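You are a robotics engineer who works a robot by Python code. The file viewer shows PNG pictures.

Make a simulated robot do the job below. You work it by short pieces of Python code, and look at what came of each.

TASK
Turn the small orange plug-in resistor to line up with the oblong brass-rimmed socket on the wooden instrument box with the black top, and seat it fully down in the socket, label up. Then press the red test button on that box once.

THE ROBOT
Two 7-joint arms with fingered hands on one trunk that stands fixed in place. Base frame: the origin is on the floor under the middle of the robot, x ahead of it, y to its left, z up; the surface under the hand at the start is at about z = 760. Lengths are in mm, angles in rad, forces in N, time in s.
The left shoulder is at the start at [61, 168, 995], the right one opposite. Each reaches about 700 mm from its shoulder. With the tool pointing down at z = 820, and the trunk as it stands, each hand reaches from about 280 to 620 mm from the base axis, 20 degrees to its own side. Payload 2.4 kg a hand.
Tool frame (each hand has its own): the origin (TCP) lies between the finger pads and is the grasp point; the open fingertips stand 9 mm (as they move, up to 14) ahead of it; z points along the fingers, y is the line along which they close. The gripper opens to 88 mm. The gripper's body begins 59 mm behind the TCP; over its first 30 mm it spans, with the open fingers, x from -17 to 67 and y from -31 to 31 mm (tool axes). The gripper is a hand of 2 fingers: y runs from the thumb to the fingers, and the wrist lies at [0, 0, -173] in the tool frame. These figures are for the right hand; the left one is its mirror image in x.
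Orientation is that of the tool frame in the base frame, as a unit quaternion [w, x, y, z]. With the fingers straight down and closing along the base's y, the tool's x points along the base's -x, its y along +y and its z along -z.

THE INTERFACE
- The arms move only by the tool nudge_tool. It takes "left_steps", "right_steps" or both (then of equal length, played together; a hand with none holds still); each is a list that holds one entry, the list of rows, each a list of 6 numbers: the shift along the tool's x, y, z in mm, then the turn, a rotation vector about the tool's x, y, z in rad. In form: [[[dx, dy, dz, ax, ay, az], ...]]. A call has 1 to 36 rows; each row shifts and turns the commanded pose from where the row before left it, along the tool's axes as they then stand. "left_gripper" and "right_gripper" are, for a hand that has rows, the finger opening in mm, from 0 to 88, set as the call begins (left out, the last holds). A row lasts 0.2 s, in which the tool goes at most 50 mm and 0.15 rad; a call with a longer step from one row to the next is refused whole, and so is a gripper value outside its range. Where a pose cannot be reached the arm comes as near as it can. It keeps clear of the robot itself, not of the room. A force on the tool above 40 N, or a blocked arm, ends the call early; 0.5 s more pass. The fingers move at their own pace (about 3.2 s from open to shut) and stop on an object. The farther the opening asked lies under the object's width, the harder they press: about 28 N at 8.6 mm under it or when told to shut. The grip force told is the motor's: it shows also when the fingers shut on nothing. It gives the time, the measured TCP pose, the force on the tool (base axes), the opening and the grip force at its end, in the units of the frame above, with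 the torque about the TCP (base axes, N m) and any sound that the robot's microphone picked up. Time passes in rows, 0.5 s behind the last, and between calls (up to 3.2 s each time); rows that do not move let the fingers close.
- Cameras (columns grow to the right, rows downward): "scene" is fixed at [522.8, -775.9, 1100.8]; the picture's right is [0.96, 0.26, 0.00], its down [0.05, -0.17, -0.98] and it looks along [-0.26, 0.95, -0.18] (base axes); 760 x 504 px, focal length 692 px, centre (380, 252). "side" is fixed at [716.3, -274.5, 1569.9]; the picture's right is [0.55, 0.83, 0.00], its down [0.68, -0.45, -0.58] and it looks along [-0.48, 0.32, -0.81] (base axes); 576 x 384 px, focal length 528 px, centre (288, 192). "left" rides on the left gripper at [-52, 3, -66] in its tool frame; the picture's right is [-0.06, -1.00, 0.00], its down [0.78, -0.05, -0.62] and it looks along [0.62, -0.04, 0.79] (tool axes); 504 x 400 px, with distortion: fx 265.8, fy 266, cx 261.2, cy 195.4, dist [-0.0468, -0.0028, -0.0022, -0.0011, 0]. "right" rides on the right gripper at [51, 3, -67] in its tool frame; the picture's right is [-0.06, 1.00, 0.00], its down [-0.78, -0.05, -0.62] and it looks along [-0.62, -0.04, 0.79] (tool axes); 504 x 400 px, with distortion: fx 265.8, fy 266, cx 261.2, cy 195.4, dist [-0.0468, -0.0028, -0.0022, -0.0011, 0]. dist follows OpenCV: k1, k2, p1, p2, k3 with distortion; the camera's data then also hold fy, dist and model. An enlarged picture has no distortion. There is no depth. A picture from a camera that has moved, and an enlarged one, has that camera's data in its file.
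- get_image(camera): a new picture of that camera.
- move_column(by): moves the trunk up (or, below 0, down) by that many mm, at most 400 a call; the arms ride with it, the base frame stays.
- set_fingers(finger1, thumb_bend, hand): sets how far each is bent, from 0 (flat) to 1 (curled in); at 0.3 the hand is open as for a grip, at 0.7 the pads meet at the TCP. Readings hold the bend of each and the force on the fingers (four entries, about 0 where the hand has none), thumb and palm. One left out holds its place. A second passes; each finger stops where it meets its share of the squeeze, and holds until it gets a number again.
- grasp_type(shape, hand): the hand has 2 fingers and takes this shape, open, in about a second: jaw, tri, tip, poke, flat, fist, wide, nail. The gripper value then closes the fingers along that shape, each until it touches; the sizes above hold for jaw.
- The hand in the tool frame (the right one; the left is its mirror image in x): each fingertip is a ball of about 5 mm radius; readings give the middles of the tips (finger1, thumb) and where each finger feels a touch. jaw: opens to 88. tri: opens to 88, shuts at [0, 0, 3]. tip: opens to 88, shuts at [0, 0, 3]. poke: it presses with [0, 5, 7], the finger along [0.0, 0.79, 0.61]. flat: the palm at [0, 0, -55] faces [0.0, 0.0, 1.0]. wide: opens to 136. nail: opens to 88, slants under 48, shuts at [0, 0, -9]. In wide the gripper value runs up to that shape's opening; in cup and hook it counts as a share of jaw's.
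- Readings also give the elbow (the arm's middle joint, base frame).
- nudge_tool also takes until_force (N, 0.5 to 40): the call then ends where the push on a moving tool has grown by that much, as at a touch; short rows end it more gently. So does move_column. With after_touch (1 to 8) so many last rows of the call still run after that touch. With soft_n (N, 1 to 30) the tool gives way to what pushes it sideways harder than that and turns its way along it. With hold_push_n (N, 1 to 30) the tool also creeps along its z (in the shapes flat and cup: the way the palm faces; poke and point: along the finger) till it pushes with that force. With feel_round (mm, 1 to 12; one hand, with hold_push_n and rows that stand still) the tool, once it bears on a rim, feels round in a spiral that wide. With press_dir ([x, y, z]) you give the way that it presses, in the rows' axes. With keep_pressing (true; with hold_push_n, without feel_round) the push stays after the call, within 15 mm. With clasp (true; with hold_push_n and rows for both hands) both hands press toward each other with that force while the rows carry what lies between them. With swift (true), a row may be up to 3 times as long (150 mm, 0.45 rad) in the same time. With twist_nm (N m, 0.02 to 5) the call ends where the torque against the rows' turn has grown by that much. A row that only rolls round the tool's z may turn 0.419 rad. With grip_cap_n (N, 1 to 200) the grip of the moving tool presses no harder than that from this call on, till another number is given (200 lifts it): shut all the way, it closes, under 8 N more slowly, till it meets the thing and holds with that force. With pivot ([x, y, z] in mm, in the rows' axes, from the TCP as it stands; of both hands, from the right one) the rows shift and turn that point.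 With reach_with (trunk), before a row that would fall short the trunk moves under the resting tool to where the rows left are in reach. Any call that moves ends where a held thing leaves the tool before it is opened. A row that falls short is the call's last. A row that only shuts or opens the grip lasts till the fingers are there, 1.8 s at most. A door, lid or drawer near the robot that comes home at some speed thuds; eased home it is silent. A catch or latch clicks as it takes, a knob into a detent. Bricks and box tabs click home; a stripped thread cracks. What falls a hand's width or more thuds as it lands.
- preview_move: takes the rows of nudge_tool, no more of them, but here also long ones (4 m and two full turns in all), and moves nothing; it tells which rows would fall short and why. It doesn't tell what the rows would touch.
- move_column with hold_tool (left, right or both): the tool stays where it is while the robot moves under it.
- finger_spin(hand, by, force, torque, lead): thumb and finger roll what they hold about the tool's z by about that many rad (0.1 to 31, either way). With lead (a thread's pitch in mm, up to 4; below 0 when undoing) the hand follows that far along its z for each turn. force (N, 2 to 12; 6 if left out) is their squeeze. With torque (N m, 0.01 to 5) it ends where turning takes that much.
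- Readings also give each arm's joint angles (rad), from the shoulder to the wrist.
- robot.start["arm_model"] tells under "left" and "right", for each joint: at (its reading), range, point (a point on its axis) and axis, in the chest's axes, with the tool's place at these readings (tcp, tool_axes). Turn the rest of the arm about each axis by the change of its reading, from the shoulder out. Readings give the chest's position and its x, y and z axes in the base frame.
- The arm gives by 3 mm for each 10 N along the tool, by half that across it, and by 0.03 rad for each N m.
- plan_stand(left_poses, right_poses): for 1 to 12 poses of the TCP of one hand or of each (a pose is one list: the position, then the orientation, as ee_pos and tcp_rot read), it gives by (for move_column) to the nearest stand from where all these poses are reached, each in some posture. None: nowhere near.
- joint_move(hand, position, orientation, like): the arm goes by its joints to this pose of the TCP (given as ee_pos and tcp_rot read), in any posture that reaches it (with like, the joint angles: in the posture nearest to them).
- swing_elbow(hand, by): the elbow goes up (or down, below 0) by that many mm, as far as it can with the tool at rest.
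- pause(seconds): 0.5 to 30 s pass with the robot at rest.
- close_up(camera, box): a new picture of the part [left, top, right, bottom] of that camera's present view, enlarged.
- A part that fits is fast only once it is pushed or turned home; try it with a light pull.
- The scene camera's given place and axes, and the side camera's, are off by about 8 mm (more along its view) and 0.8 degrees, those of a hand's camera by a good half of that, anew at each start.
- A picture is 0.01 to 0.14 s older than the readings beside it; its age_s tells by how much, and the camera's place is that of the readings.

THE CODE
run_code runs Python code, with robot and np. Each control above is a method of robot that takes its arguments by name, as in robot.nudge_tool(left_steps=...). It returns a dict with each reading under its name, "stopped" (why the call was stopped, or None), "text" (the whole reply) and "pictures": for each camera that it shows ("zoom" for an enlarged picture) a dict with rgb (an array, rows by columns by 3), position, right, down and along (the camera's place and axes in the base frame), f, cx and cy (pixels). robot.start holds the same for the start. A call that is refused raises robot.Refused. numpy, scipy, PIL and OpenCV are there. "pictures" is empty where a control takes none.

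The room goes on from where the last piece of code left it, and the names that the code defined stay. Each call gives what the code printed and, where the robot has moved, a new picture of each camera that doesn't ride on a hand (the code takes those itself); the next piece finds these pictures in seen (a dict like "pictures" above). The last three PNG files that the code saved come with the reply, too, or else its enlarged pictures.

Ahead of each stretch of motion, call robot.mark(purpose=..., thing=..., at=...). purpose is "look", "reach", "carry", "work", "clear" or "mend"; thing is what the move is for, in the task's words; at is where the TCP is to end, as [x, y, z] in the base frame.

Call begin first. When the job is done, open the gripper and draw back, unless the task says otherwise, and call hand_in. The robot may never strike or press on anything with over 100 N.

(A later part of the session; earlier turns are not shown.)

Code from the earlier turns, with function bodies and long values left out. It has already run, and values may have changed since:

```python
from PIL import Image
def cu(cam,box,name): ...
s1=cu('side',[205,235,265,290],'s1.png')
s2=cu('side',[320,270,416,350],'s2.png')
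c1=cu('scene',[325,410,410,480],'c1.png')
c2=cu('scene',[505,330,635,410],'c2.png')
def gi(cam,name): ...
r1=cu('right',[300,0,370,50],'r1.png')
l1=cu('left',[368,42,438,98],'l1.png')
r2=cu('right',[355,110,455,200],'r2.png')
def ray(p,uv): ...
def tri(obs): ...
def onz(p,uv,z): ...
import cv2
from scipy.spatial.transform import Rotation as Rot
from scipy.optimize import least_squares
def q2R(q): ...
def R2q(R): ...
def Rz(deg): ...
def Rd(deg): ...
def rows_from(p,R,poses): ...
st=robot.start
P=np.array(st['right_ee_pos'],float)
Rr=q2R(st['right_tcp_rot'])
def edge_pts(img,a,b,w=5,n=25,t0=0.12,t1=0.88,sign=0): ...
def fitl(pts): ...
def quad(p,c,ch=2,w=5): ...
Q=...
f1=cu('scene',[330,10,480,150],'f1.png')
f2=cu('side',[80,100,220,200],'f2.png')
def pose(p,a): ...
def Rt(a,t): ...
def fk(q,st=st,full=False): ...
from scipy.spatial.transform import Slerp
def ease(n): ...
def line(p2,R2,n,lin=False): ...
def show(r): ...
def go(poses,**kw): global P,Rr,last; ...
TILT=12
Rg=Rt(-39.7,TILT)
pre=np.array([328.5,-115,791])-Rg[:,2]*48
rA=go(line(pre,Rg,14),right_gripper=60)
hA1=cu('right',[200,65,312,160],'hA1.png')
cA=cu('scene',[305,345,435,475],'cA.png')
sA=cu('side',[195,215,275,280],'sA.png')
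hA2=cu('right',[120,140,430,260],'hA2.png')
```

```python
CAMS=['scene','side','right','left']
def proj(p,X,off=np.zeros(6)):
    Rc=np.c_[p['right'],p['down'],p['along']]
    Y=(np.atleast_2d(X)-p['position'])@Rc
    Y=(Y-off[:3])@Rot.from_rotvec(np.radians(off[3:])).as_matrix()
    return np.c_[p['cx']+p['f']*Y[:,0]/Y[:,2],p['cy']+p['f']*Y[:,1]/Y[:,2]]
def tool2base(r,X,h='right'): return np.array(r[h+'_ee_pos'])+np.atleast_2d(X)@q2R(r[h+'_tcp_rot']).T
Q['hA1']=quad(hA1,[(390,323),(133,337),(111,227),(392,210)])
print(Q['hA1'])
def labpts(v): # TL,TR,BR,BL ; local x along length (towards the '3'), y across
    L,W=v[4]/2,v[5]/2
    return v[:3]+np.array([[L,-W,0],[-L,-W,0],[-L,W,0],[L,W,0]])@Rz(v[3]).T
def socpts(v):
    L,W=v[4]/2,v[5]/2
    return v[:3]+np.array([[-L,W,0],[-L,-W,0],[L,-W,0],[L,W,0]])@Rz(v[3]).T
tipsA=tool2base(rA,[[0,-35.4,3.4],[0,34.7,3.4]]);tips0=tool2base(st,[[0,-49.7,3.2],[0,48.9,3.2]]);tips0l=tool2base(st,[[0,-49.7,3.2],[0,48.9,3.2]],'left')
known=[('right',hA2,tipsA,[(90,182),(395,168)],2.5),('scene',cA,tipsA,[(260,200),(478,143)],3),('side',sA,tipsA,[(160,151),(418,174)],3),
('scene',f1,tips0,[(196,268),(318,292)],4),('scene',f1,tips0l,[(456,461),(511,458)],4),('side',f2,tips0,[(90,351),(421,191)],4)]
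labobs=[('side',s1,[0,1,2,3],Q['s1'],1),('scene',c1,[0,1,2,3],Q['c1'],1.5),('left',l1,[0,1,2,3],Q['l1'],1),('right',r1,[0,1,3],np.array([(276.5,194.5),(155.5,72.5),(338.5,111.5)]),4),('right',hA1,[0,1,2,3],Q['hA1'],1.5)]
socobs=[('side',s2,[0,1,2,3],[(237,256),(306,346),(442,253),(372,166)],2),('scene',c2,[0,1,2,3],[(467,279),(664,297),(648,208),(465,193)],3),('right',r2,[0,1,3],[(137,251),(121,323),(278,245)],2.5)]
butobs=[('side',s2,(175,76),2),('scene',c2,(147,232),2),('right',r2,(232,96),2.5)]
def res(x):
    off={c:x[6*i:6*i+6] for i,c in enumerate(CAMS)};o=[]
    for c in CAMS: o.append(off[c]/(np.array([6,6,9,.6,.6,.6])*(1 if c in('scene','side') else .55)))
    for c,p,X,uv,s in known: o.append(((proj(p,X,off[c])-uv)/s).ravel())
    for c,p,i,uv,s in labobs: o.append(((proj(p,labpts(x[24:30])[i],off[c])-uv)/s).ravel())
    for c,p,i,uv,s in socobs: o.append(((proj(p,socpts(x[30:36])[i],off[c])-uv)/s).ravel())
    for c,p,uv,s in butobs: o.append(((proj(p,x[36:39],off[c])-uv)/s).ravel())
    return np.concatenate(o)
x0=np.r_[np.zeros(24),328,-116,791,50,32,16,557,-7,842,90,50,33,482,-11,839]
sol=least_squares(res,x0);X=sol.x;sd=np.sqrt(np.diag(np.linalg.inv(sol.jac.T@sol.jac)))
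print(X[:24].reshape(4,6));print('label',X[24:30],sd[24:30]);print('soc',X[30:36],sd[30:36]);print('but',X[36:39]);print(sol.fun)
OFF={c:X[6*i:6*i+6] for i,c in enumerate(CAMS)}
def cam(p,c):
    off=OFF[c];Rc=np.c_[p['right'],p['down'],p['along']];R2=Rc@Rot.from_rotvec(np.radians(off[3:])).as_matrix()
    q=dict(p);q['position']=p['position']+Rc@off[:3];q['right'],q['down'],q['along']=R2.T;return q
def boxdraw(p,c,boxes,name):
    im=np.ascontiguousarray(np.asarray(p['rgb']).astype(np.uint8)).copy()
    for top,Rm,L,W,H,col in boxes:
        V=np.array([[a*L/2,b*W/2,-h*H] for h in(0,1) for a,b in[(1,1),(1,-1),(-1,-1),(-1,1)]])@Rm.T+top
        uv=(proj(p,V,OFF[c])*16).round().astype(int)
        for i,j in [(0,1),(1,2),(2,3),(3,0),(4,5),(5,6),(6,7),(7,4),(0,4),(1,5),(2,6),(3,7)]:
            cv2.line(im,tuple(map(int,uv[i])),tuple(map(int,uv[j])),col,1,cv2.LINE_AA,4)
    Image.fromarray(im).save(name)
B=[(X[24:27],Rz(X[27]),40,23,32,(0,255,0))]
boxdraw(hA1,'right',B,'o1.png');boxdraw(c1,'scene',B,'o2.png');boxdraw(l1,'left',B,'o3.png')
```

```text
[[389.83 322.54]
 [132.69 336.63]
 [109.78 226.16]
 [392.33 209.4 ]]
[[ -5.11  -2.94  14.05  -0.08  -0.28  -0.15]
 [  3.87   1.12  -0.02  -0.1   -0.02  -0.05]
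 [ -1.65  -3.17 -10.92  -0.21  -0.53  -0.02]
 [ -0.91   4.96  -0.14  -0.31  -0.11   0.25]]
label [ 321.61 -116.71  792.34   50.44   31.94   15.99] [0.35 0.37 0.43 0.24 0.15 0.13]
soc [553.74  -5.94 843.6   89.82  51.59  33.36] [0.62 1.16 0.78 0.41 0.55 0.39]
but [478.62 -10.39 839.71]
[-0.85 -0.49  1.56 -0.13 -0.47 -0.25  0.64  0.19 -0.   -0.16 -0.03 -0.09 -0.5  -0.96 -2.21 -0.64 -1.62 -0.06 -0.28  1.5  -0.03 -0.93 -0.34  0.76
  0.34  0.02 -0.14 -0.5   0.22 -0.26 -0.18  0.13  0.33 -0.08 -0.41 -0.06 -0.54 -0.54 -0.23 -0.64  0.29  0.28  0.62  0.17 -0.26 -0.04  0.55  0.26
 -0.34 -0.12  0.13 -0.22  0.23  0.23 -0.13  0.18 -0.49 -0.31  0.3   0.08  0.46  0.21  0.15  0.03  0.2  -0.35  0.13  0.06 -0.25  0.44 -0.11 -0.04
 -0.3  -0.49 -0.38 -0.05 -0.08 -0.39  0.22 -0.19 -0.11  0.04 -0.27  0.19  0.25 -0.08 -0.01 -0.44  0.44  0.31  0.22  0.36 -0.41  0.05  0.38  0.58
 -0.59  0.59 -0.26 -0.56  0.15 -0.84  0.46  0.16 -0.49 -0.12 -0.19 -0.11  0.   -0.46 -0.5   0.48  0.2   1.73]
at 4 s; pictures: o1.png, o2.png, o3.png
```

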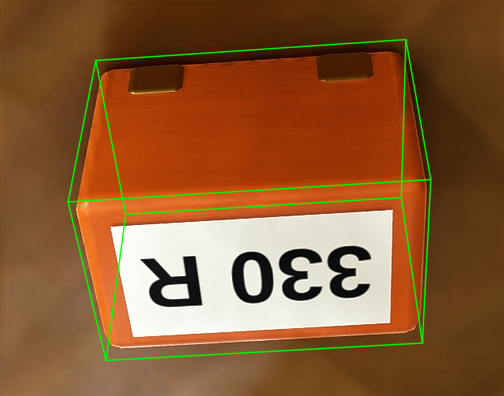

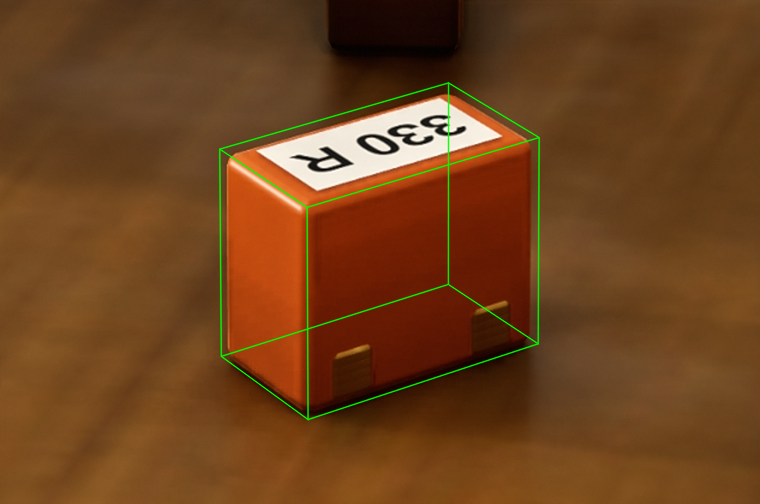

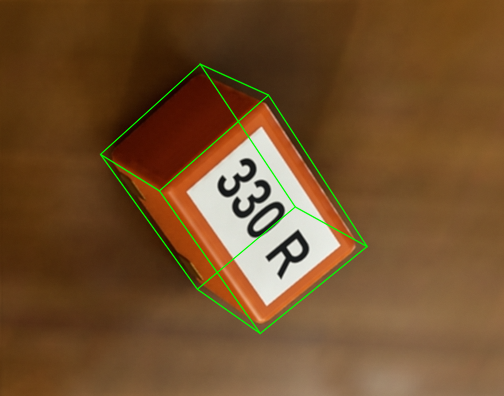

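```python
def sync():
    global P,Rr
    P,Rr=np.array(last['right_ee_pos'],float),q2R(last['right_tcp_rot'])
Rg=Rt(X[27]-90,TILT)
grasp=np.array([X[24],X[25],X[26]-8.3])-Rg[:,2]*3.4
print(grasp);sync()
robot.mark(purpose='reach',thing='small orange plug-in resistor',at=[float(v) for v in grasp])
rB=go(line(grasp,Rg,7),right_gripper=54)
hB=cu('right',[150,120,390,290],'hB.png')
cB=cu('scene',[310,385,430,475],'cB.png')
sB=cu('side',[195,228,275,285],'sB.png')
```

```text
[ 321.06 -116.26  787.37]
clock: 5.3
right_ee_pos: [324.2, -117.6, 787.4]
right_tcp_rot: [0.097, 0.34, 0.935, -0.036]
right_force: [-0.1, 0.0, 0.3]
right_moment: [0.0, 0.01, 0.0]
right_opening: 53.1
right_gripper_force: 0.0
right_shape: jaw
right_bend: [0.46, 0.46]
right_finger forces: [0.0, 0.0, 0.0, 0.0, 0.0, 0.0]
right_fingertips: [[-0.1, 32.3, 4.3], [-0.3, -32.0, 3.2]]
right_joint angles: [2.185, 0.653, -2.222, 2.381, 1.398, -1.215, 0.808]
right_elbow: [274.4, -314.0, 1081.3]
right joints allow a turn about the tool's z of: [2.269, -3.84]
trunk travel left (down, up): [-227.0, 623.0]
chest position: [44.1, -0.6, 997.2]
chest axes: [[0.9858, 0.0, -0.1682], [0.0, 1.0, 0.0002], [0.1682, -0.0002, 0.9858]]
stopped None
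err [ 3.14 -1.34  0.03] [ 0.02  0.15 -0.41]
hB.png (396, 504, 3) {'position': array([276.9, -74.8, 843.5]), 'right': array([0.69, 0.73, 0.01]), 'down': array([ 0.46, -0.45,  0.77]), 'along': array([ 0.56, -0.52, -0.64]), 'f': 547.9, 'cx': 232.5, 'cy': 176.5, 'age_s': 0.03}
cB.png (504, 760, 3) {'position': array([ 522.8, -775.9, 1100.8]), 'right': array([0.96, 0.26, 0.  ]), 'down': array([ 0.05, -0.17, -0.98]), 'along': array([-0.26,  0.95, -0.18]), 'f': 3877.2, 'cx': 436.0, 'cy': -744.8, 'age_s': 0.018}
sB.png (384, 576, 3) {'position': array([ 716.3, -274.5, 1569.9]), 'right': array([0.55, 0.83, 0.  ]), 'down': array([ 0.68, -0.45, -0.58]), 'along': array([-0.48,  0.32, -0.81]), 'f': 3553.8, 'cx': 645.1, 'cy': -242.5, 'age_s': 0.028}
at 5 s; pictures: scene, side, hB.png, cB.png, sB.png
```

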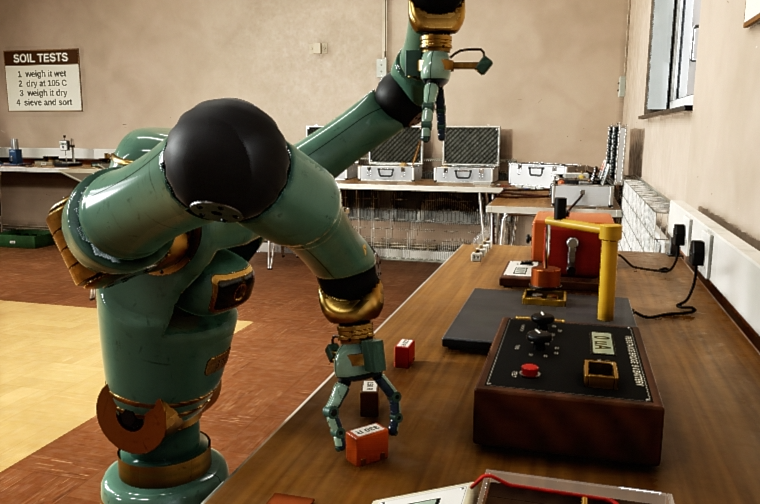

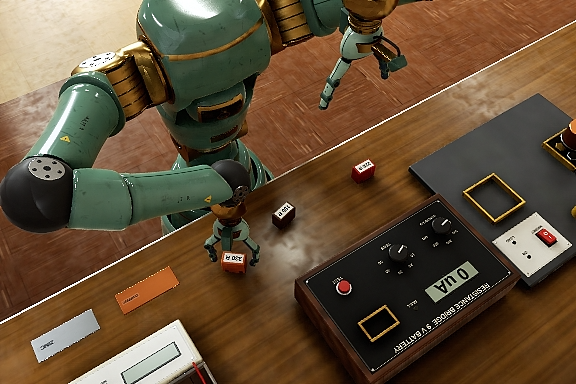

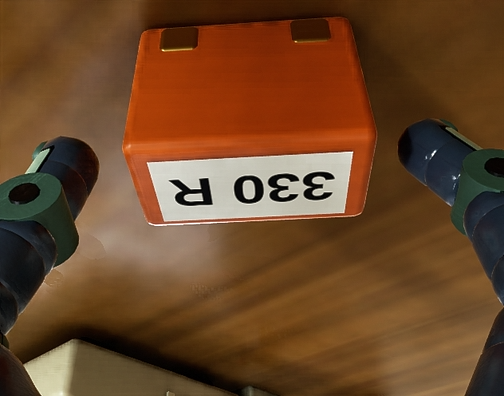

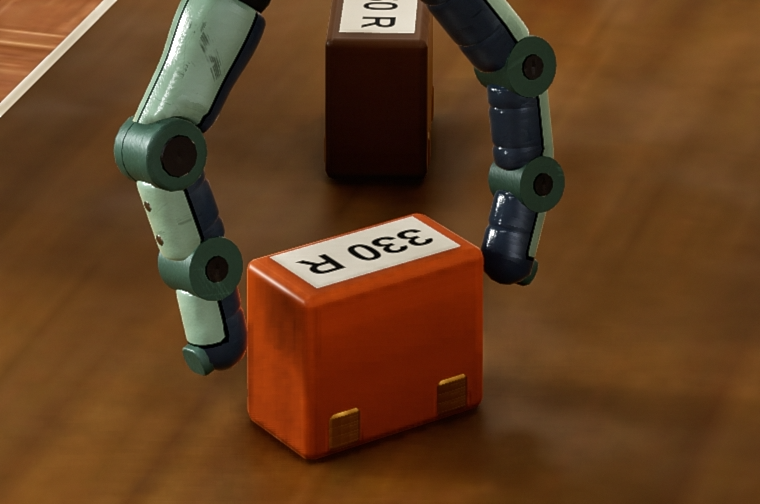

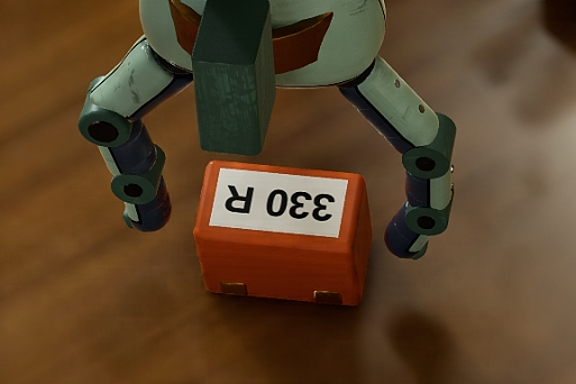

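```python
r=robot.get_image(camera='right');print(r['text']);print({a:b for a,b in r['pictures']['right'].items() if a!='rgb'})
for rr,p in[(st,r1),(rA,hA1),(rB,hB)]:
    R=q2R(rr['right_tcp_rot']);print(R.T@(p['position']-np.array(rr['right_ee_pos'])),(R.T@np.c_[p['right'],p['down'],p['along']]).round(4).tolist())
tipsB=tool2base(rB,[[0,-32.2,3.4],[0,31.7,3.4]])
for c,p in[('right',hB),('scene',cB),('side',sB)]: print(c,proj(p,tipsB,OFF[c]))
Q['hB']=quad(hB,[(345,213),(164,221),(147,162),(352,152)])
print(Q['hB'],proj(hB,labpts(X[24:30]),OFF['right']))
```

```text
taken
{'position': array([276.9, -74.8, 843.5]), 'right': array([0.69, 0.73, 0.01]), 'down': array([ 0.46, -0.45,  0.77]), 'along': array([ 0.56, -0.52, -0.64]), 'f': 265.8, 'cx': 261.2, 'cy': 195.4, 'fy': 266.0, 'dist': array([-0.05, -0.  , -0.  , -0.  ,  0.  ]), 'model': 'radial', 'age_s': 0.03}
[ 50.     4.83 -67.19] [[-0.0606, -0.7845, -0.6171], [0.9981, -0.0456, -0.0402], [0.0033, -0.6185, 0.7858]]
[ 48.47   2.42 -68.54] [[-0.0622, -0.7848, -0.6167], [0.9981, -0.0491, -0.0381], [-0.0004, -0.6178, 0.7863]]
[ 50.84   2.34 -68.02] [[-0.0613, -0.7843, -0.6173], [0.9982, -0.0501, -0.0355], [-0.0031, -0.6185, 0.7859]]
right [[ 73.54 177.72]
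 [428.76 159.86]]
scene [[231.3  342.13]
 [518.71 256.59]]
side [[154.81 216.89]
 [409.57 243.12]]
[[344.1  212.21]
 [163.84 222.18]
 [146.21 162.03]
 [352.82 150.89]] [[338.16 217.58]
 [157.72 226.42]
 [139.44 168.26]
 [345.95 156.99]]
at 5 s; pictures: none, as the robot has not moved
```

```python
# commanded pose chain (calls start from the commanded pose)
def T(p,R): 
    A=np.eye(4);A[:3,:3]=R;A[:3,3]=p;return A
def Tm(r): return T(np.array(r['right_ee_pos'],float),q2R(r['right_tcp_rot']))
cmd={'0':Tm(st),'A':T(pre,Rt(-39.7,TILT))}
cmd['B']=cmd['A']@np.linalg.inv(Tm(rA))@T(grasp,Rg)
P,Rr=cmd['B'][:3,3].copy(),cmd['B'][:3,:3].copy();print(P)
meas={'0':(st,r1),'A':(rA,hA1),'B':(rB,hB)}
Rc_t=Rot.from_matrix(np.array([[-0.0614,-0.7845,-0.617],[0.9981,-0.0483,-0.038],[0,-0.6183,0.786]])).as_matrix()
Tct=T([51,3,-67],Rc_t)
def Tp(p): return T(p['position'],Rot.from_matrix(np.c_[p['right'],p['down'],p['along']]).as_matrix())
def dT(A,B): return np.r_[A[:3,3]-B[:3,3],np.degrees(Rot.from_matrix(A[:3,:3]@B[:3,:3].T).as_rotvec())]
def addT(A,v): return T(A[:3,3]+v[:3],Rot.from_rotvec(np.radians(v[3:])).as_matrix()@A[:3,:3])
def hp(p,Th):
    C=Th@Tct;q=dict(p);q['position']=C[:3,3];q['right'],q['down'],q['along']=C[:3,:3].T;return q
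opening={'0':88.3,'A':59.8,'B':53.7}
tipobs=[('right',hA2,'A',[(90,182),(395,168)],2.5),('scene',cA,'A',[(260,200),(478,143)],2),('side',sA,'A',[(160,151),(418,174)],2),
('scene',f1,'0',[(196,268),(318,292)],4),('side',f2,'0',[(90,351),(421,191)],4),
('right',hB,'B',[(68,168),(429,149)],3),('scene',cB,'B',[(220,342),(508,258)],2),('side',sB,'B',[(151,210),(406,236)],2)]
labobs=[('side',s1,None,[0,1,2,3],Q['s1'],1),('scene',c1,None,[0,1,2,3],Q['c1'],1),('left',l1,None,[0,1,2,3],Q['l1'],1),('right',r1,'0',[0,1,3],np.array([(276.5,194.5),(155.5,72.5),(338.5,111.5)]),1.5),('right',hA1,'A',[0,1,2,3],Q['hA1'],.8),('right',hB,'B',[0,1,2,3],Q['hB'],.5)]
socobs=[('side',s2,None,[0,1,2,3],[(237,256),(306,346),(442,253),(372,166)],2),('scene',c2,None,[0,1,2,3],[(467,279),(664,297),(648,208),(465,193)],3),('right',r2,'0',[0,1,3],[(137,251),(121,323),(278,245)],1.5)]
butobs=[('side',s2,None,(175,76),2),('scene',c2,None,(147,232),2),('right',r2,'0',(232,96),2.5)]
def unpack(x):
    off={c:x[6*i:6*i+6] for i,c in enumerate(CAMS)}
    H={k:addT(cmd[k],x[45+6*i:51+6*i]) for i,k in enumerate(cmd)}
    return off,H
extra=None
def res(x):
    off,H=unpack(x);o=[]
    pr=lambda c,p,k,Xw: proj(hp(p,H[k]) if c=='right' else p,Xw,off[c])
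    for c in CAMS: o.append(off[c]/(np.array([6,6,11,.6,.6,.6])*(1 if c in('scene','side') else .55)))
    G=addT(cmd['0'],x[39:45])@np.linalg.inv(cmd['0'])
    for k in cmd:
        o.append(dT(H[k],G@cmd[k])/[.7,.7,.7,.25,.25,.25])
        o.append(dT(H[k],Tm(meas[k][0]))/[1.3,1.3,1.3,.2,.2,.2])
        o.append(dT(H[k]@Tct,Tp(meas[k][1]))/[1.3,1.3,1.3,.2,.2,.2])
    o.append(((proj(f1,tips0l,off['scene'])-[(456,461),(511,458)])/6).ravel())
    for c,p,k,uv,s in tipobs:
        w=opening[k]/2+5.2;Xw=H[k][:3,3]+np.array([[0,-w-.4,3.3],[0,w-.4,3.3]])@H[k][:3,:3].T
        o.append(((pr(c,p,k,Xw)-uv)/s).ravel())
    for c,p,k,i,uv,s in labobs: o.append(((pr(c,p,k,labpts(x[24:30])[i])-uv)/s).ravel())
    for c,p,k,i,uv,s in socobs: o.append(((pr(c,p,k,socpts(x[30:36])[i])-uv)/s).ravel())
    for c,p,k,uv,s in butobs: o.append(((pr(c,p,k,x[36:39])-uv)/s).ravel())
    if extra: o+=extra(x,pr,H)
    return np.concatenate(o)
def solve(tail=[]):
    global X,OFF,HH,sol,sd
    x0=np.r_[X[:39],np.zeros(6+6*len(cmd)),tail]
    sol=least_squares(res,x0);X=sol.x;sd=np.sqrt(np.diag(np.linalg.inv(sol.jac.T@sol.jac)))
    OFF,HH=unpack(X)
    print(X[:24].reshape(4,6));print('label',X[24:30],sd[24:30]);print('soc',X[30:36],sd[30:36]);print('but',X[36:39]);print(X[39:].reshape(-1,6));print('cost',2*sol.cost,len(sol.fun),np.abs(sol.fun).max())
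solve()
tb=HH['B'][:3,3]+HH['B'][:3,:3]@[0,-.4,3.3]
print('tip centre in resistor frame',Rz(X[27]).T@(tb-X[24:27]),'yaw of closing line',np.degrees(np.arctan2(HH['B'][1,1],HH['B'][0,1])))
```

```text
[ 322.18 -116.7   788.12]
[[ -3.97  -2.44  14.49  -0.01  -0.32  -0.29]
 [  3.68   1.09   1.05  -0.15   0.01  -0.08]
 [ -2.21   0.16 -10.55   0.02  -0.37   0.02]
 [ -0.62   4.62  -1.13  -0.27  -0.08   0.23]]
label [ 322.9  -116.97  793.1    50.48   31.91   15.99] [0.6  0.61 0.59 0.2  0.12 0.09]
soc [554.47  -6.73 845.14  89.9   51.59  33.22] [0.78 1.16 0.88 0.39 0.47 0.36]
but [479.53 -11.11 841.03]
[[ 0.73 -0.04 -0.08 -0.06 -0.03  0.09]
 [ 0.78  0.14 -0.18 -0.13 -0.03  0.03]
 [ 0.06 -0.09 -0.02  0.01 -0.03  0.29]
 [ 1.35 -0.94 -0.28  0.09  0.   -0.07]]
cost 41.04646390287927 188 1.7439290680118087
tip centre in resistor frame [-0.52 -1.58 -8.5 ] yaw of closing line 50.04770436380082
at 5 s; pictures: none, as the robot has not moved
```

```python
tgt=P+Rz(X[27])@np.array([0.3,1.5,0])
robot.mark(purpose='reach',thing='small orange plug-in resistor',at=[float(v) for v in tgt])
rC=go([(tgt,Rr)]*5,right_gripper=30)
hC=cu('right',[150,120,390,290],'hC.png')
cC=cu('scene',[310,385,430,475],'cC.png')
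sC=cu('side',[195,228,275,285],'sC.png')
```

```text
clock: 6.8
right_ee_pos: [321.5, -117.4, 788.3]
right_tcp_rot: [0.097, 0.34, 0.935, -0.036]
right_force: [0.4, -0.8, -0.5]
right_mean force: [0.23, 0.2, -0.19]
right_moment: [-0.03, 0.0, 0.0]
right_opening: 35.0
right_gripper_force: 16.9
right_shape: jaw
right_bend: [0.54, 0.54]
right_finger forces: [18.2, 0.1, 0.1, 0.1, 18.1, 0.0]
right_fingertips: [[0.1, 22.9, 2.4], [-0.6, -22.3, 2.2]]
right_touch: [[-0.4, 21.1, 2.5], [0.1, -18.8, 2.2]]
right_joint angles: [2.187, 0.649, -2.218, 2.386, 1.4, -1.216, 0.817]
right_elbow: [276.2, -312.1, 1080.4]
right joints allow a turn about the tool's z of: [2.269, -3.84]
trunk travel left (down, up): [-227.0, 623.0]
chest position: [44.0, -0.6, 997.3]
chest axes: [[0.9858, 0.0, -0.1681], [0.0, 1.0, 0.0002], [0.1681, -0.0002, 0.9858]]
stopped None
err [ 0.29 -1.89  0.18] [ 0.02  0.07 -0.09]
hC.png (396, 504, 3) {'position': array([275.5, -72.8, 844.1]), 'right': array([0.69, 0.73, 0.01]), 'down': array([ 0.46, -0.45,  0.77]), 'along': array([ 0.56, -0.52, -0.64]), 'f': 547.9, 'cx': 232.5, 'cy': 176.5, 'age_s': 0.04}
cC.png (504, 760, 3) {'position': array([ 522.8, -775.9, 1100.8]), 'right': array([0.96, 0.26, 0.  ]), 'down': array([ 0.05, -0.17, -0.98]), 'along': array([-0.26,  0.95, -0.18]), 'f': 3877.2, 'cx': 436.0, 'cy': -744.8, 'age_s': 0.028}
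sC.png (384, 576, 3) {'position': array([ 716.3, -274.5, 1569.9]), 'right': array([0.55, 0.83, 0.  ]), 'down': array([ 0.68, -0.45, -0.58]), 'along': array([-0.48,  0.32, -0.81]), 'f': 3553.8, 'cx': 645.1, 'cy': -242.5, 'age_s': 0.038}
at 7 s; pictures: scene, side, hC.png, cC.png, sC.png
```

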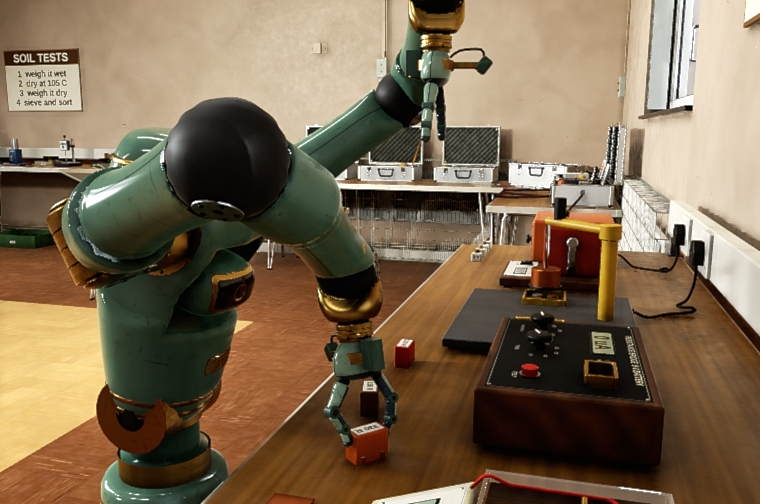

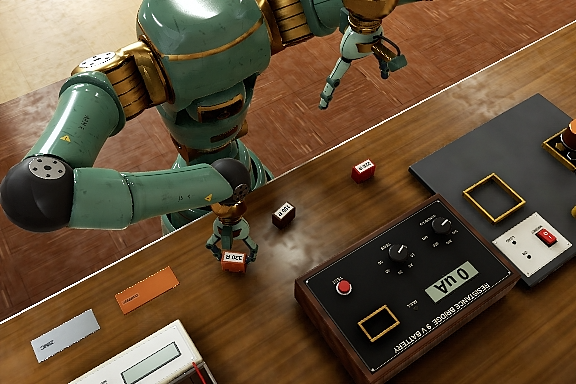

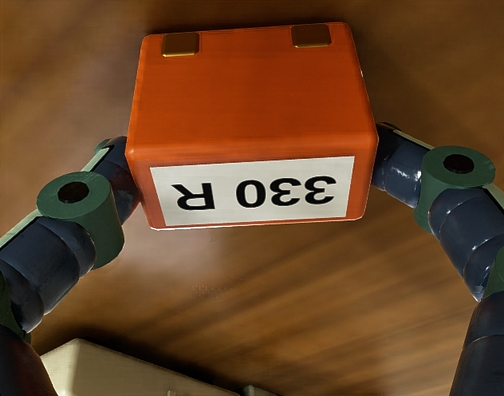

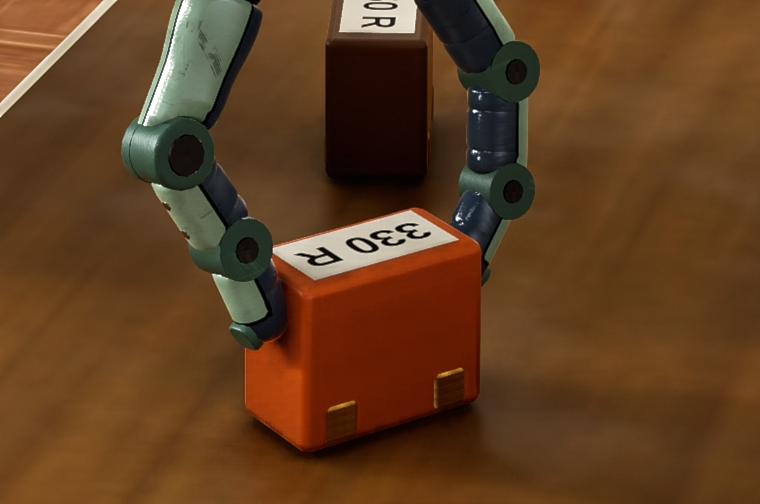

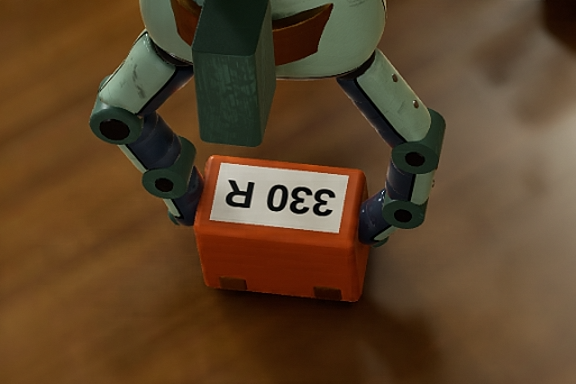

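```python
cmd['C']=T(P,Rr);meas['C']=(rC,hC);opening['C']=35
def bez(ctrl,R2,n,r0=0.,r1=1.):
    from math import comb
    c=[P]+[np.array(x,float) for x in ctrl];m=len(c)-1
    sl=Slerp([0,1],Rot.from_matrix([Rr,R2]));o=[]
    for s in ease(n):
        o.append((sum(comb(m,i)*s**i*(1-s)**(m-i)*c[i] for i in range(m+1)),sl(float(np.clip((s-r0)/(r1-r0),0,1))).as_matrix()))
    return o
Rs=Rz(X[33]-X[27])@Rr
hov=np.array([X[30]-1.5,X[31]+.3,881.])
path=bez([[P[0],P[1],925],[525,-19,935],hov],Rs,16,0.08,0.95)
print(np.array([p for p,_ in path]))
robot.mark(purpose='carry',thing='small orange plug-in resistor',at=[float(v) for v in hov])
rD=go(path)
cmd['D']=T(P,Rr)
hD=cu('right',[150,80,390,270],'hD.png');meas['D']=(rD,hD)
cD=cu('scene',[545,315,665,395],'cD.png')
sD=cu('side',[340,280,436,350],'sD.png')
```

```text
[[ 321.29 -115.47  792.68]
 [ 322.31 -114.99  805.06]
 [ 326.12 -113.19  822.82]
 [ 334.69 -109.13  843.23]
 [ 349.36 -102.19  863.67]
 [ 370.39  -92.24  881.93]
 [ 396.81  -79.75  896.4 ]
 [ 426.6   -65.68  906.14]
 [ 457.12  -51.29  910.9 ]
 [ 485.64  -37.86  911.04]
 [ 509.87  -26.47  907.46]
 [ 528.43  -17.78  901.39]
 [ 541.03  -11.91  894.27]
 [ 548.42   -8.5   887.6 ]
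 [ 551.96   -6.88  882.8 ]
 [ 552.97   -6.43  881.  ]]
clock: 11.2
right_ee_pos: [551.7, -7.7, 882.5]
right_tcp_rot: [0.104, 0.006, 0.995, -0.003]
right_force: [-1.2, -0.7, 0.1]
right_moment: [-0.01, 0.02, -0.03]
right_opening: 35.0
right_gripper_force: 15.9
right_shape: jaw
right_bend: [0.54, 0.54]
right_finger forces: [15.9, 0.0, 0.0, 0.0, 15.9, 0.0]
right_fingertips: [[0.1, 22.9, 2.4], [-0.6, -22.3, 2.2]]
right_touch: [[0.2, 21.0, 3.4], [-0.3, -19.0, 2.2]]
right_joint angles: [2.018, 0.122, -1.883, 1.012, 1.792, -1.356, -0.703]
right_elbow: [323.2, -175.0, 1065.1]
right joints allow a turn about the tool's z of: [3.84, -2.269]
trunk travel left (down, up): [-227.0, 623.0]
chest position: [45.1, 0.9, 997.4]
chest axes: [[0.9857, -0.0001, -0.1684], [0.0, 1.0, -0.0004], [0.1684, 0.0004, 0.9857]]
stopped None
err [-1.27 -1.27  1.5 ] [-0.22  0.01 -0.25]
hD.png (396, 504, 3) {'position': array([489.3,  -2.8, 938.6]), 'right': array([0.07, 1.  , 0.01]), 'down': array([ 0.64, -0.05,  0.77]), 'along': array([ 0.77, -0.05, -0.64]), 'f': 543.1, 'cx': 232.7, 'cy': 239.9, 'age_s': 0.036}
cD.png (504, 760, 3) {'position': array([ 522.8, -775.9, 1100.8]), 'right': array([0.96, 0.26, 0.  ]), 'down': array([ 0.05, -0.17, -0.98]), 'along': array([-0.26,  0.95, -0.18]), 'f': 4361.9, 'cx': -1037.5, 'cy': -396.9, 'age_s': 0.023}
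sD.png (384, 576, 3) {'position': array([ 716.3, -274.5, 1569.9]), 'right': array([0.55, 0.83, 0.  ]), 'down': array([ 0.68, -0.45, -0.58]), 'along': array([-0.48,  0.32, -0.81]), 'f': 2893.8, 'cx': -260.6, 'cy': -482.7, 'age_s': 0.034}
at 11 s; pictures: scene, side, hD.png, cD.png, sD.png
```

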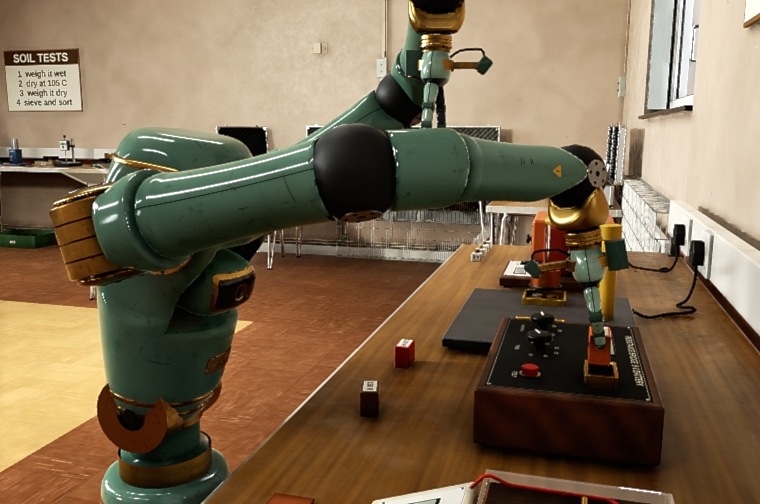

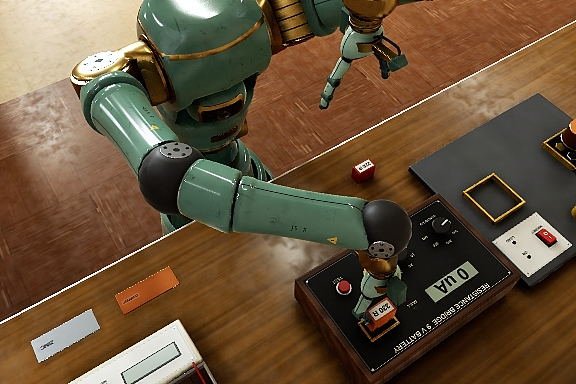

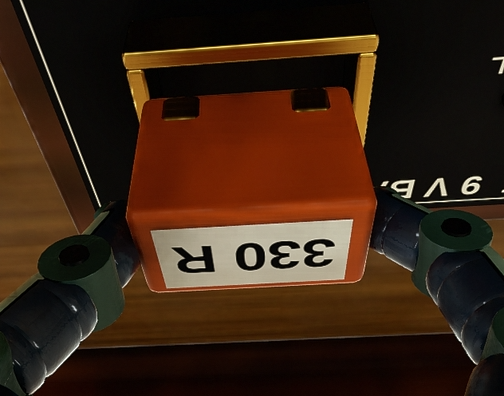

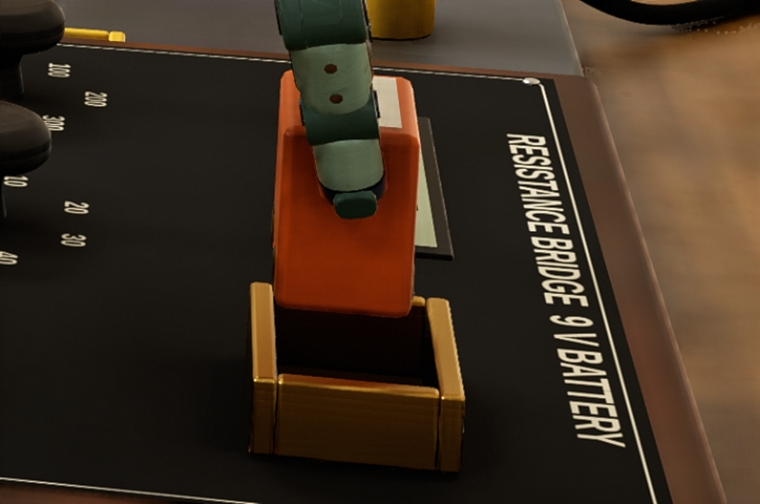

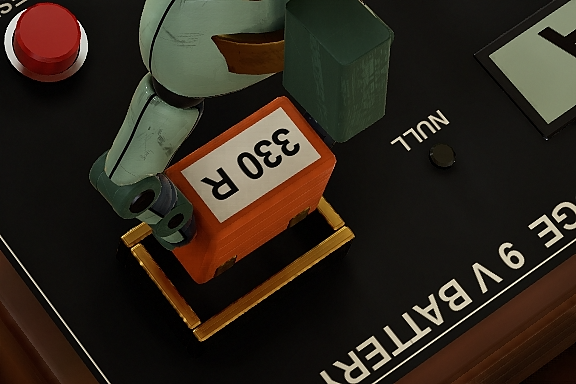

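```python
Q['hD']=quad(hD,[(345,279),(167,288),(150,231),(352,219)],w=3)
Q['sD']=quad(sD,[(322,157),(221,223),(181,172),(281,107)],w=3)
Q['hC']=quad(hC,[(346,216),(166,226),(150,167),(354,155)],w=3)
Q['sC']=quad(sC,[(339,232),(210,221),(221,163),(349,175)],w=3)
print(Q['hD'],Q['sD'])
socobs+= [('right',hD,'D',[0,3],[(122,57),(380,38)],2),('side',sD,None,[0,1,2],[(121,237),(199,340),(355,234)],2),('scene',cD,None,[0,1,2,3],[(253,378),(465,397),(448,299),(251,283)],3)]
def lab6(v,x):
    L,W=x[28]/2,x[29]/2
    return v[:3]+np.array([[L,-W,0],[-L,-W,0],[-L,W,0],[L,W,0]])@R6(v).T
def R6(v): return Rot.from_euler('xy',v[3:5],degrees=True).as_matrix()@Rz(v[5])
def extra(x,pr,H):
    vC,vD=x[-12:-6],x[-6:]
    o=[((pr('right',hD,'D',lab6(vD,x))-Q['hD'])/.5).ravel(),((pr('side',sD,None,lab6(vD,x))-Q['sD'])/.8).ravel(),
       ((pr('scene',cD,None,lab6(vD,x)[[0,1]])-[(396,78),(402,129)])/1.5).ravel(),
       ((pr('right',hC,'C',lab6(vC,x))-Q['hC'])/.5).ravel(),((pr('side',sC,None,lab6(vC,x))-Q['sC'])/.8).ravel(),
       ((pr('scene',cC,None,lab6(vC,x)[[0,1,3]])-[(459,239),(314,281),(411,209)])/1.5).ravel()]
    return o
solve([323,-116,794,0,0,50,553,-7,887,0,0,90])
vD=X[-6:];print('socket - resistor',X[30:33]-vD[:3],X[33]-vD[5])
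B=[(vD[:3],R6(vD),39.6,22,32,(0,255,0)),(X[30:33],Rz(X[33]),X[34],X[35],14,(0,255,255)),(X[30:33],Rz(X[33]),X[34]-8,X[35]-8,0,(0,255,255)),(np.r_[(vD[:3]-R6(vD)[:,2]*32)[:2],X[32]],Rz(vD[5]),39.6,22,0,(255,0,255))]
boxdraw(hp(hD,HH['D']),'right',B,'o1.png');boxdraw(cD,'scene',B,'o2.png');boxdraw(sD,'side',B,'o3.png')
```

```text
[[343.8  279.01]
 [165.99 288.07]
 [149.7  230.04]
 [352.82 218.57]] [[321.01 156.47]
 [220.24 222.82]
 [180.1  171.11]
 [280.19 106.35]]
[[ -5.02  -2.57  12.65   0.01  -0.22  -0.26]
 [  4.17   1.12  -2.15  -0.12   0.01  -0.07]
 [ -2.26   0.06 -10.99  -0.    -0.35   0.02]
 [ -1.28   4.99  -2.38  -0.29  -0.1    0.24]]
label [ 322.87 -116.85  793.07   50.46   32.05   16.07] [0.48 0.5  0.49 0.17 0.09 0.07]
soc [555.28  -5.96 844.83  89.82  51.72  33.28] [0.56 0.66 0.61 0.27 0.32 0.25]
but [480.06 -10.53 840.93]
[[   0.17   -0.38    0.42   -0.05   -0.07    0.02]
 [   0.62   -0.07    0.38   -0.13   -0.08    0.02]
 [   0.05   -0.02    0.15    0.01   -0.04    0.27]
 [   1.35   -0.87   -0.29    0.09   -0.     -0.09]
 [   0.87   -1.14    0.52    0.02   -0.01   -0.07]
 [  -0.73   -0.91    1.01   -0.17    0.01   -0.23]
 [ 322.3  -116.27  794.11   -0.61    0.06   50.33]
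 [ 552.13   -6.99  887.38   -0.51   -0.2    89.48]]
cost 63.92626172640841 284 1.816302967370096
socket - resistor [  3.15   1.03 -42.55] 0.3418747421775379
at 11 s; pictures: o1.png, o2.png, o3.png
```

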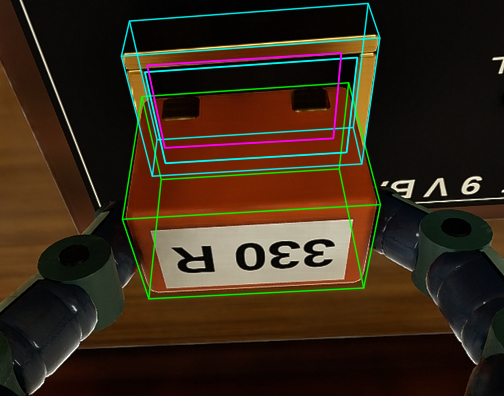

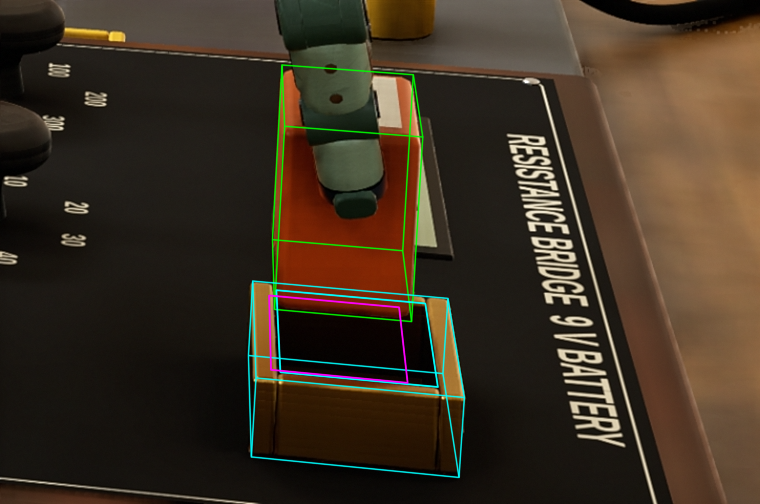

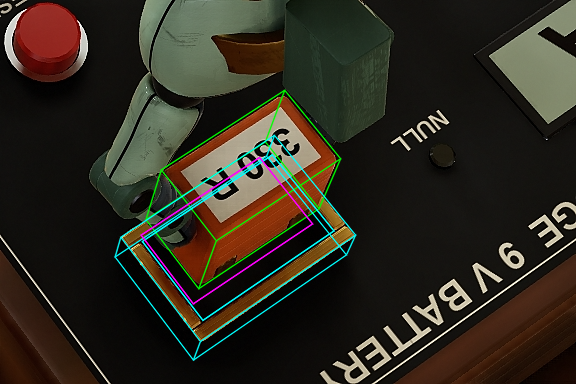

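```python
R2=Rot.from_euler('xyz',[0.35,0.1,0.34],degrees=True).as_matrix()@Rr
top=P+np.array([3.1,1.1,-5.5])
path=line(top,R2,2,lin=True)+[(top-np.array([0,0,d]),R2) for d in (2.5,5,7.5,10,12.5,15,17,18.5,20,21,22,23)]
robot.mark(purpose='carry',thing='small orange plug-in resistor',at=[float(top[0]),float(top[1]),856.5])
rE=go(path,until_force=4)
hE=cu('right',[150,80,390,270],'hE.png')
cE=cu('scene',[545,315,665,395],'cE.png')
sE=cu('side',[340,280,436,350],'sE.png')
```

```text
clock: 14.2
right_ee_pos: [554.6, -4.6, 857.0]
right_tcp_rot: [0.102, 0.002, 0.995, 0.003]
right_force: [-0.5, -1.5, 1.5]
right_moment: [-0.01, -0.03, -0.02]
right_opening: 35.0
right_gripper_force: 15.7
right_shape: jaw
right_bend: [0.54, 0.54]
right_finger forces: [15.7, 0.0, 0.1, 0.0, 16.0, 0.1]
right_fingertips: [[0.1, 22.9, 2.4], [-0.6, -22.3, 2.2]]
right_touch: [[-0.3, 20.7, 3.0], [-0.6, -18.2, 2.3]]
right_joint angles: [1.962, 0.11, -1.883, 0.988, 1.763, -1.319, -0.714]
right_elbow: [327.7, -173.0, 1046.8]
right joints allow a turn about the tool's z of: [3.84, -2.269]
trunk travel left (down, up): [-227.0, 623.0]
chest position: [45.1, 0.9, 997.4]
chest axes: [[0.9857, -0.0001, -0.1684], [0.0, 1.0, -0.0004], [0.1684, 0.0004, 0.9857]]
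stopped in row 12 (right hand): the force on the tool changed by as much as was asked; the commanded pose now lies on the row's line, as far along as the tool got
stopped stopped in row 12 (right hand): the force on the tool changed by as much as was asked; the commanded pose now lies on the row's line, as far along as the tool got
err [-1.47  0.73  4.5 ] [ 0.06  0.13 -0.07]
hE.png (396, 504, 3) {'position': array([494. ,  -1.6, 914.4]), 'right': array([0.06, 1.  , 0.02]), 'down': array([ 0.64, -0.05,  0.76]), 'along': array([ 0.76, -0.04, -0.64]), 'f': 543.1, 'cx': 232.7, 'cy': 239.9, 'age_s': 0.022}
cE.png (504, 760, 3) {'position': array([ 522.8, -775.9, 1100.8]), 'right': array([0.96, 0.26, 0.  ]), 'down': array([ 0.05, -0.17, -0.98]), 'along': array([-0.26,  0.95, -0.18]), 'f': 4361.9, 'cx': -1037.5, 'cy': -396.9, 'age_s': 0.043}
sE.png (384, 576, 3) {'position': array([ 716.3, -274.5, 1569.9]), 'right': array([0.55, 0.83, 0.  ]), 'down': array([ 0.68, -0.45, -0.58]), 'along': array([-0.48,  0.32, -0.81]), 'f': 2893.8, 'cx': -260.6, 'cy': -482.7, 'age_s': 0.02}
at 14 s; pictures: scene, side, hE.png, cE.png, sE.png
```

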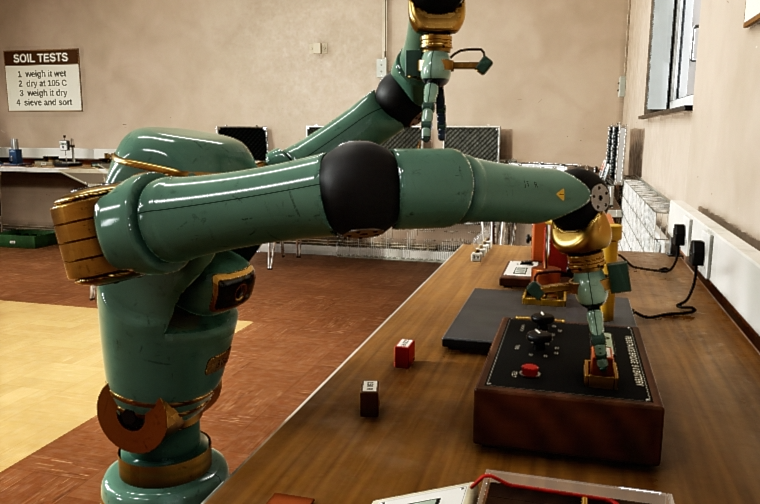

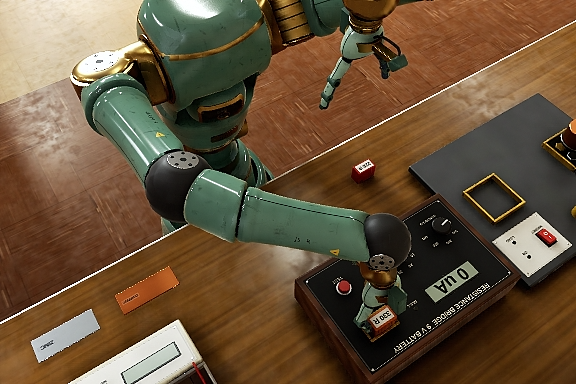

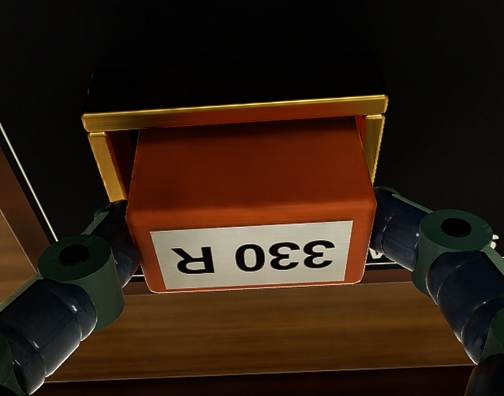

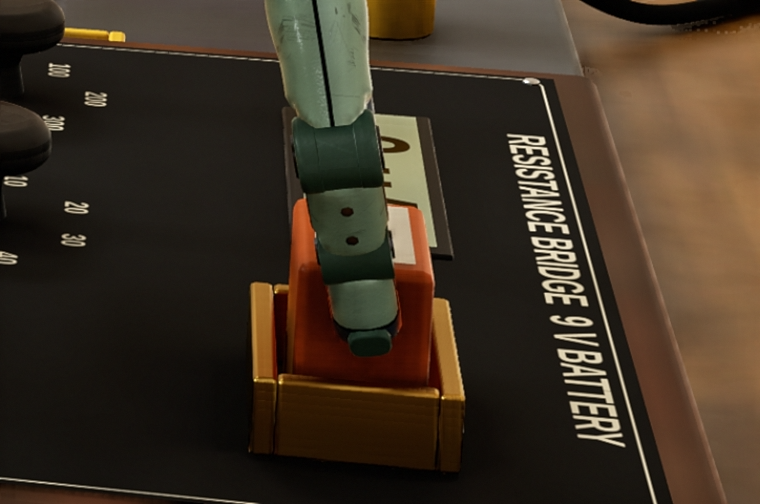

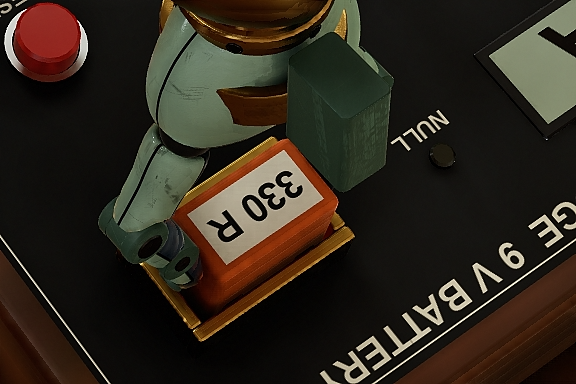

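```python
Q['sE']=quad(sE,[(324,198),(226,264),(187,214),(285,150)],w=3)
def fitlab(sp,qs,cp,idx,uv):
    f=lambda v:np.r_[((proj(sp,lab6(v,X),OFF['side'])-qs)/.8).ravel(),((proj(cp,lab6(v,X)[idx],OFF['scene'])-uv)/1.2).ravel()]
    s=least_squares(f,vD);return s.x,np.abs(s.fun).max()
vE,e=fitlab(sE,Q['sE'],cE,[0,1],[(408,208),(415,265)]);print(vE,e,vE[:3]-X[30:33])
# panel height: foot of the rim, and printed text
C2=cam(c2,'scene')
for uv,k in [((465,350),0),((658,368),1)]:
    o,d=ray(C2,uv);c=socpts(X[30:36])[k];t=((c-o)[:2]@d[:2])/(d[:2]@d[:2]);print('rim foot',o+d*t)
print('30 text',tri([(C2,(300,153)),(cam(s2,'side'),(443,11)),(cam(hp(r2,HH['0']),'right'),(452,143))]))
print('40 text',tri([(C2,(237,170)),(cam(s2,'side'),(383,6)),(cam(hp(r2,HH['0']),'right'),(423,113))]))
print('table',[ (lambda o,d,c:(o+d*(((c-o)[:2]@d[:2])/(d[:2]@d[:2]))))(*ray(cam(c1,'scene'),(306,414)),X[24:27]+Rz(X[27])@[-19,-10.2,0])])
```

```text
[555.71  -3.93 863.08   0.19  -0.37  89.72] 0.47919471142108705 [ 0.43  2.02 18.24]
rim foot [538.5  -31.76 831.63]
rim foot [571.82 -31.87 831.82]
30 text (array([506.8 ,  79.21, 831.03]), array([0.41, 0.31, 0.64]))
40 text (array([494.41,  64.48, 830.69]), array([0.18, 0.38, 0.52]))
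table [array([ 318.33, -138.09,  760.99])]
at 14 s; pictures: none, as the robot has not moved
```

```python
Rr=R2.copy();P=np.array([top[0],top[1],856.3])
dn=[float(v) for v in Rr.T@[0,0,-1]]
tgt=P+[0,-1.2,0]
robot.mark(purpose='work',thing='small orange plug-in resistor',at=[float(v) for v in tgt])
rF=go([(tgt,Rr)]*7,hold_push_n=14,press_dir=dn)
cF=cu('scene',[545,315,665,395],'cF.png')
sF=cu('side',[340,280,436,350],'sF.png')
hF=cu('right',[150,80,390,270],'hF.png')
```

```text
clock: 15.9
right_ee_pos: [556.3, -5.0, 856.7]
right_tcp_rot: [0.105, 0.003, 0.995, 0.003]
right_force: [1.1, 1.2, 13.7]
right_mean force: [0.64, 0.98, 12.53]
right_moment: [0.02, -0.03, -0.01]
right_opening: 35.0
right_gripper_force: 16.2
right_shape: jaw
right_bend: [0.54, 0.54]
right_finger forces: [17.7, 0.0, 0.1, 0.1, 16.3, 0.0]
right_fingertips: [[0.1, 22.9, 2.4], [-0.5, -20.8, 2.2]]
right_touch: [[-0.4, 21.2, 3.6], [-0.1, -19.0, 2.5]]
right_joint angles: [1.955, 0.113, -1.883, 0.991, 1.756, -1.311, -0.712]
right_elbow: [326.9, -171.8, 1046.0]
right joints allow a turn about the tool's z of: [3.84, -2.269]
trunk travel left (down, up): [-227.0, 623.0]
chest position: [43.8, 0.9, 998.8]
chest axes: [[0.986, -0.0001, -0.1668], [0.0, 1.0, -0.0007], [0.1668, 0.0007, 0.986]]
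stopped None
err [0.23 1.53 0.4 ] [ 0.07 -0.21 -0.18]
cF.png (504, 760, 3) {'position': array([ 522.8, -775.9, 1100.8]), 'right': array([0.96, 0.26, 0.  ]), 'down': array([ 0.05, -0.17, -0.98]), 'along': array([-0.26,  0.95, -0.18]), 'f': 4361.9, 'cx': -1037.5, 'cy': -396.9, 'age_s': 0.035}
sF.png (384, 576, 3) {'position': array([ 716.3, -274.5, 1569.9]), 'right': array([0.55, 0.83, 0.  ]), 'down': array([ 0.68, -0.45, -0.58]), 'along': array([-0.48,  0.32, -0.81]), 'f': 2893.8, 'cx': -260.6, 'cy': -482.7, 'age_s': 0.046}
hF.png (396, 504, 3) {'position': array([493.4,  -0.7, 911.2]), 'right': array([0.07, 1.  , 0.02]), 'down': array([ 0.64, -0.06,  0.77]), 'along': array([ 0.77, -0.04, -0.64]), 'f': 543.1, 'cx': 232.7, 'cy': 239.9, 'age_s': 0.047}
at 16 s; pictures: scene, side, cF.png, sF.png, hF.png
```

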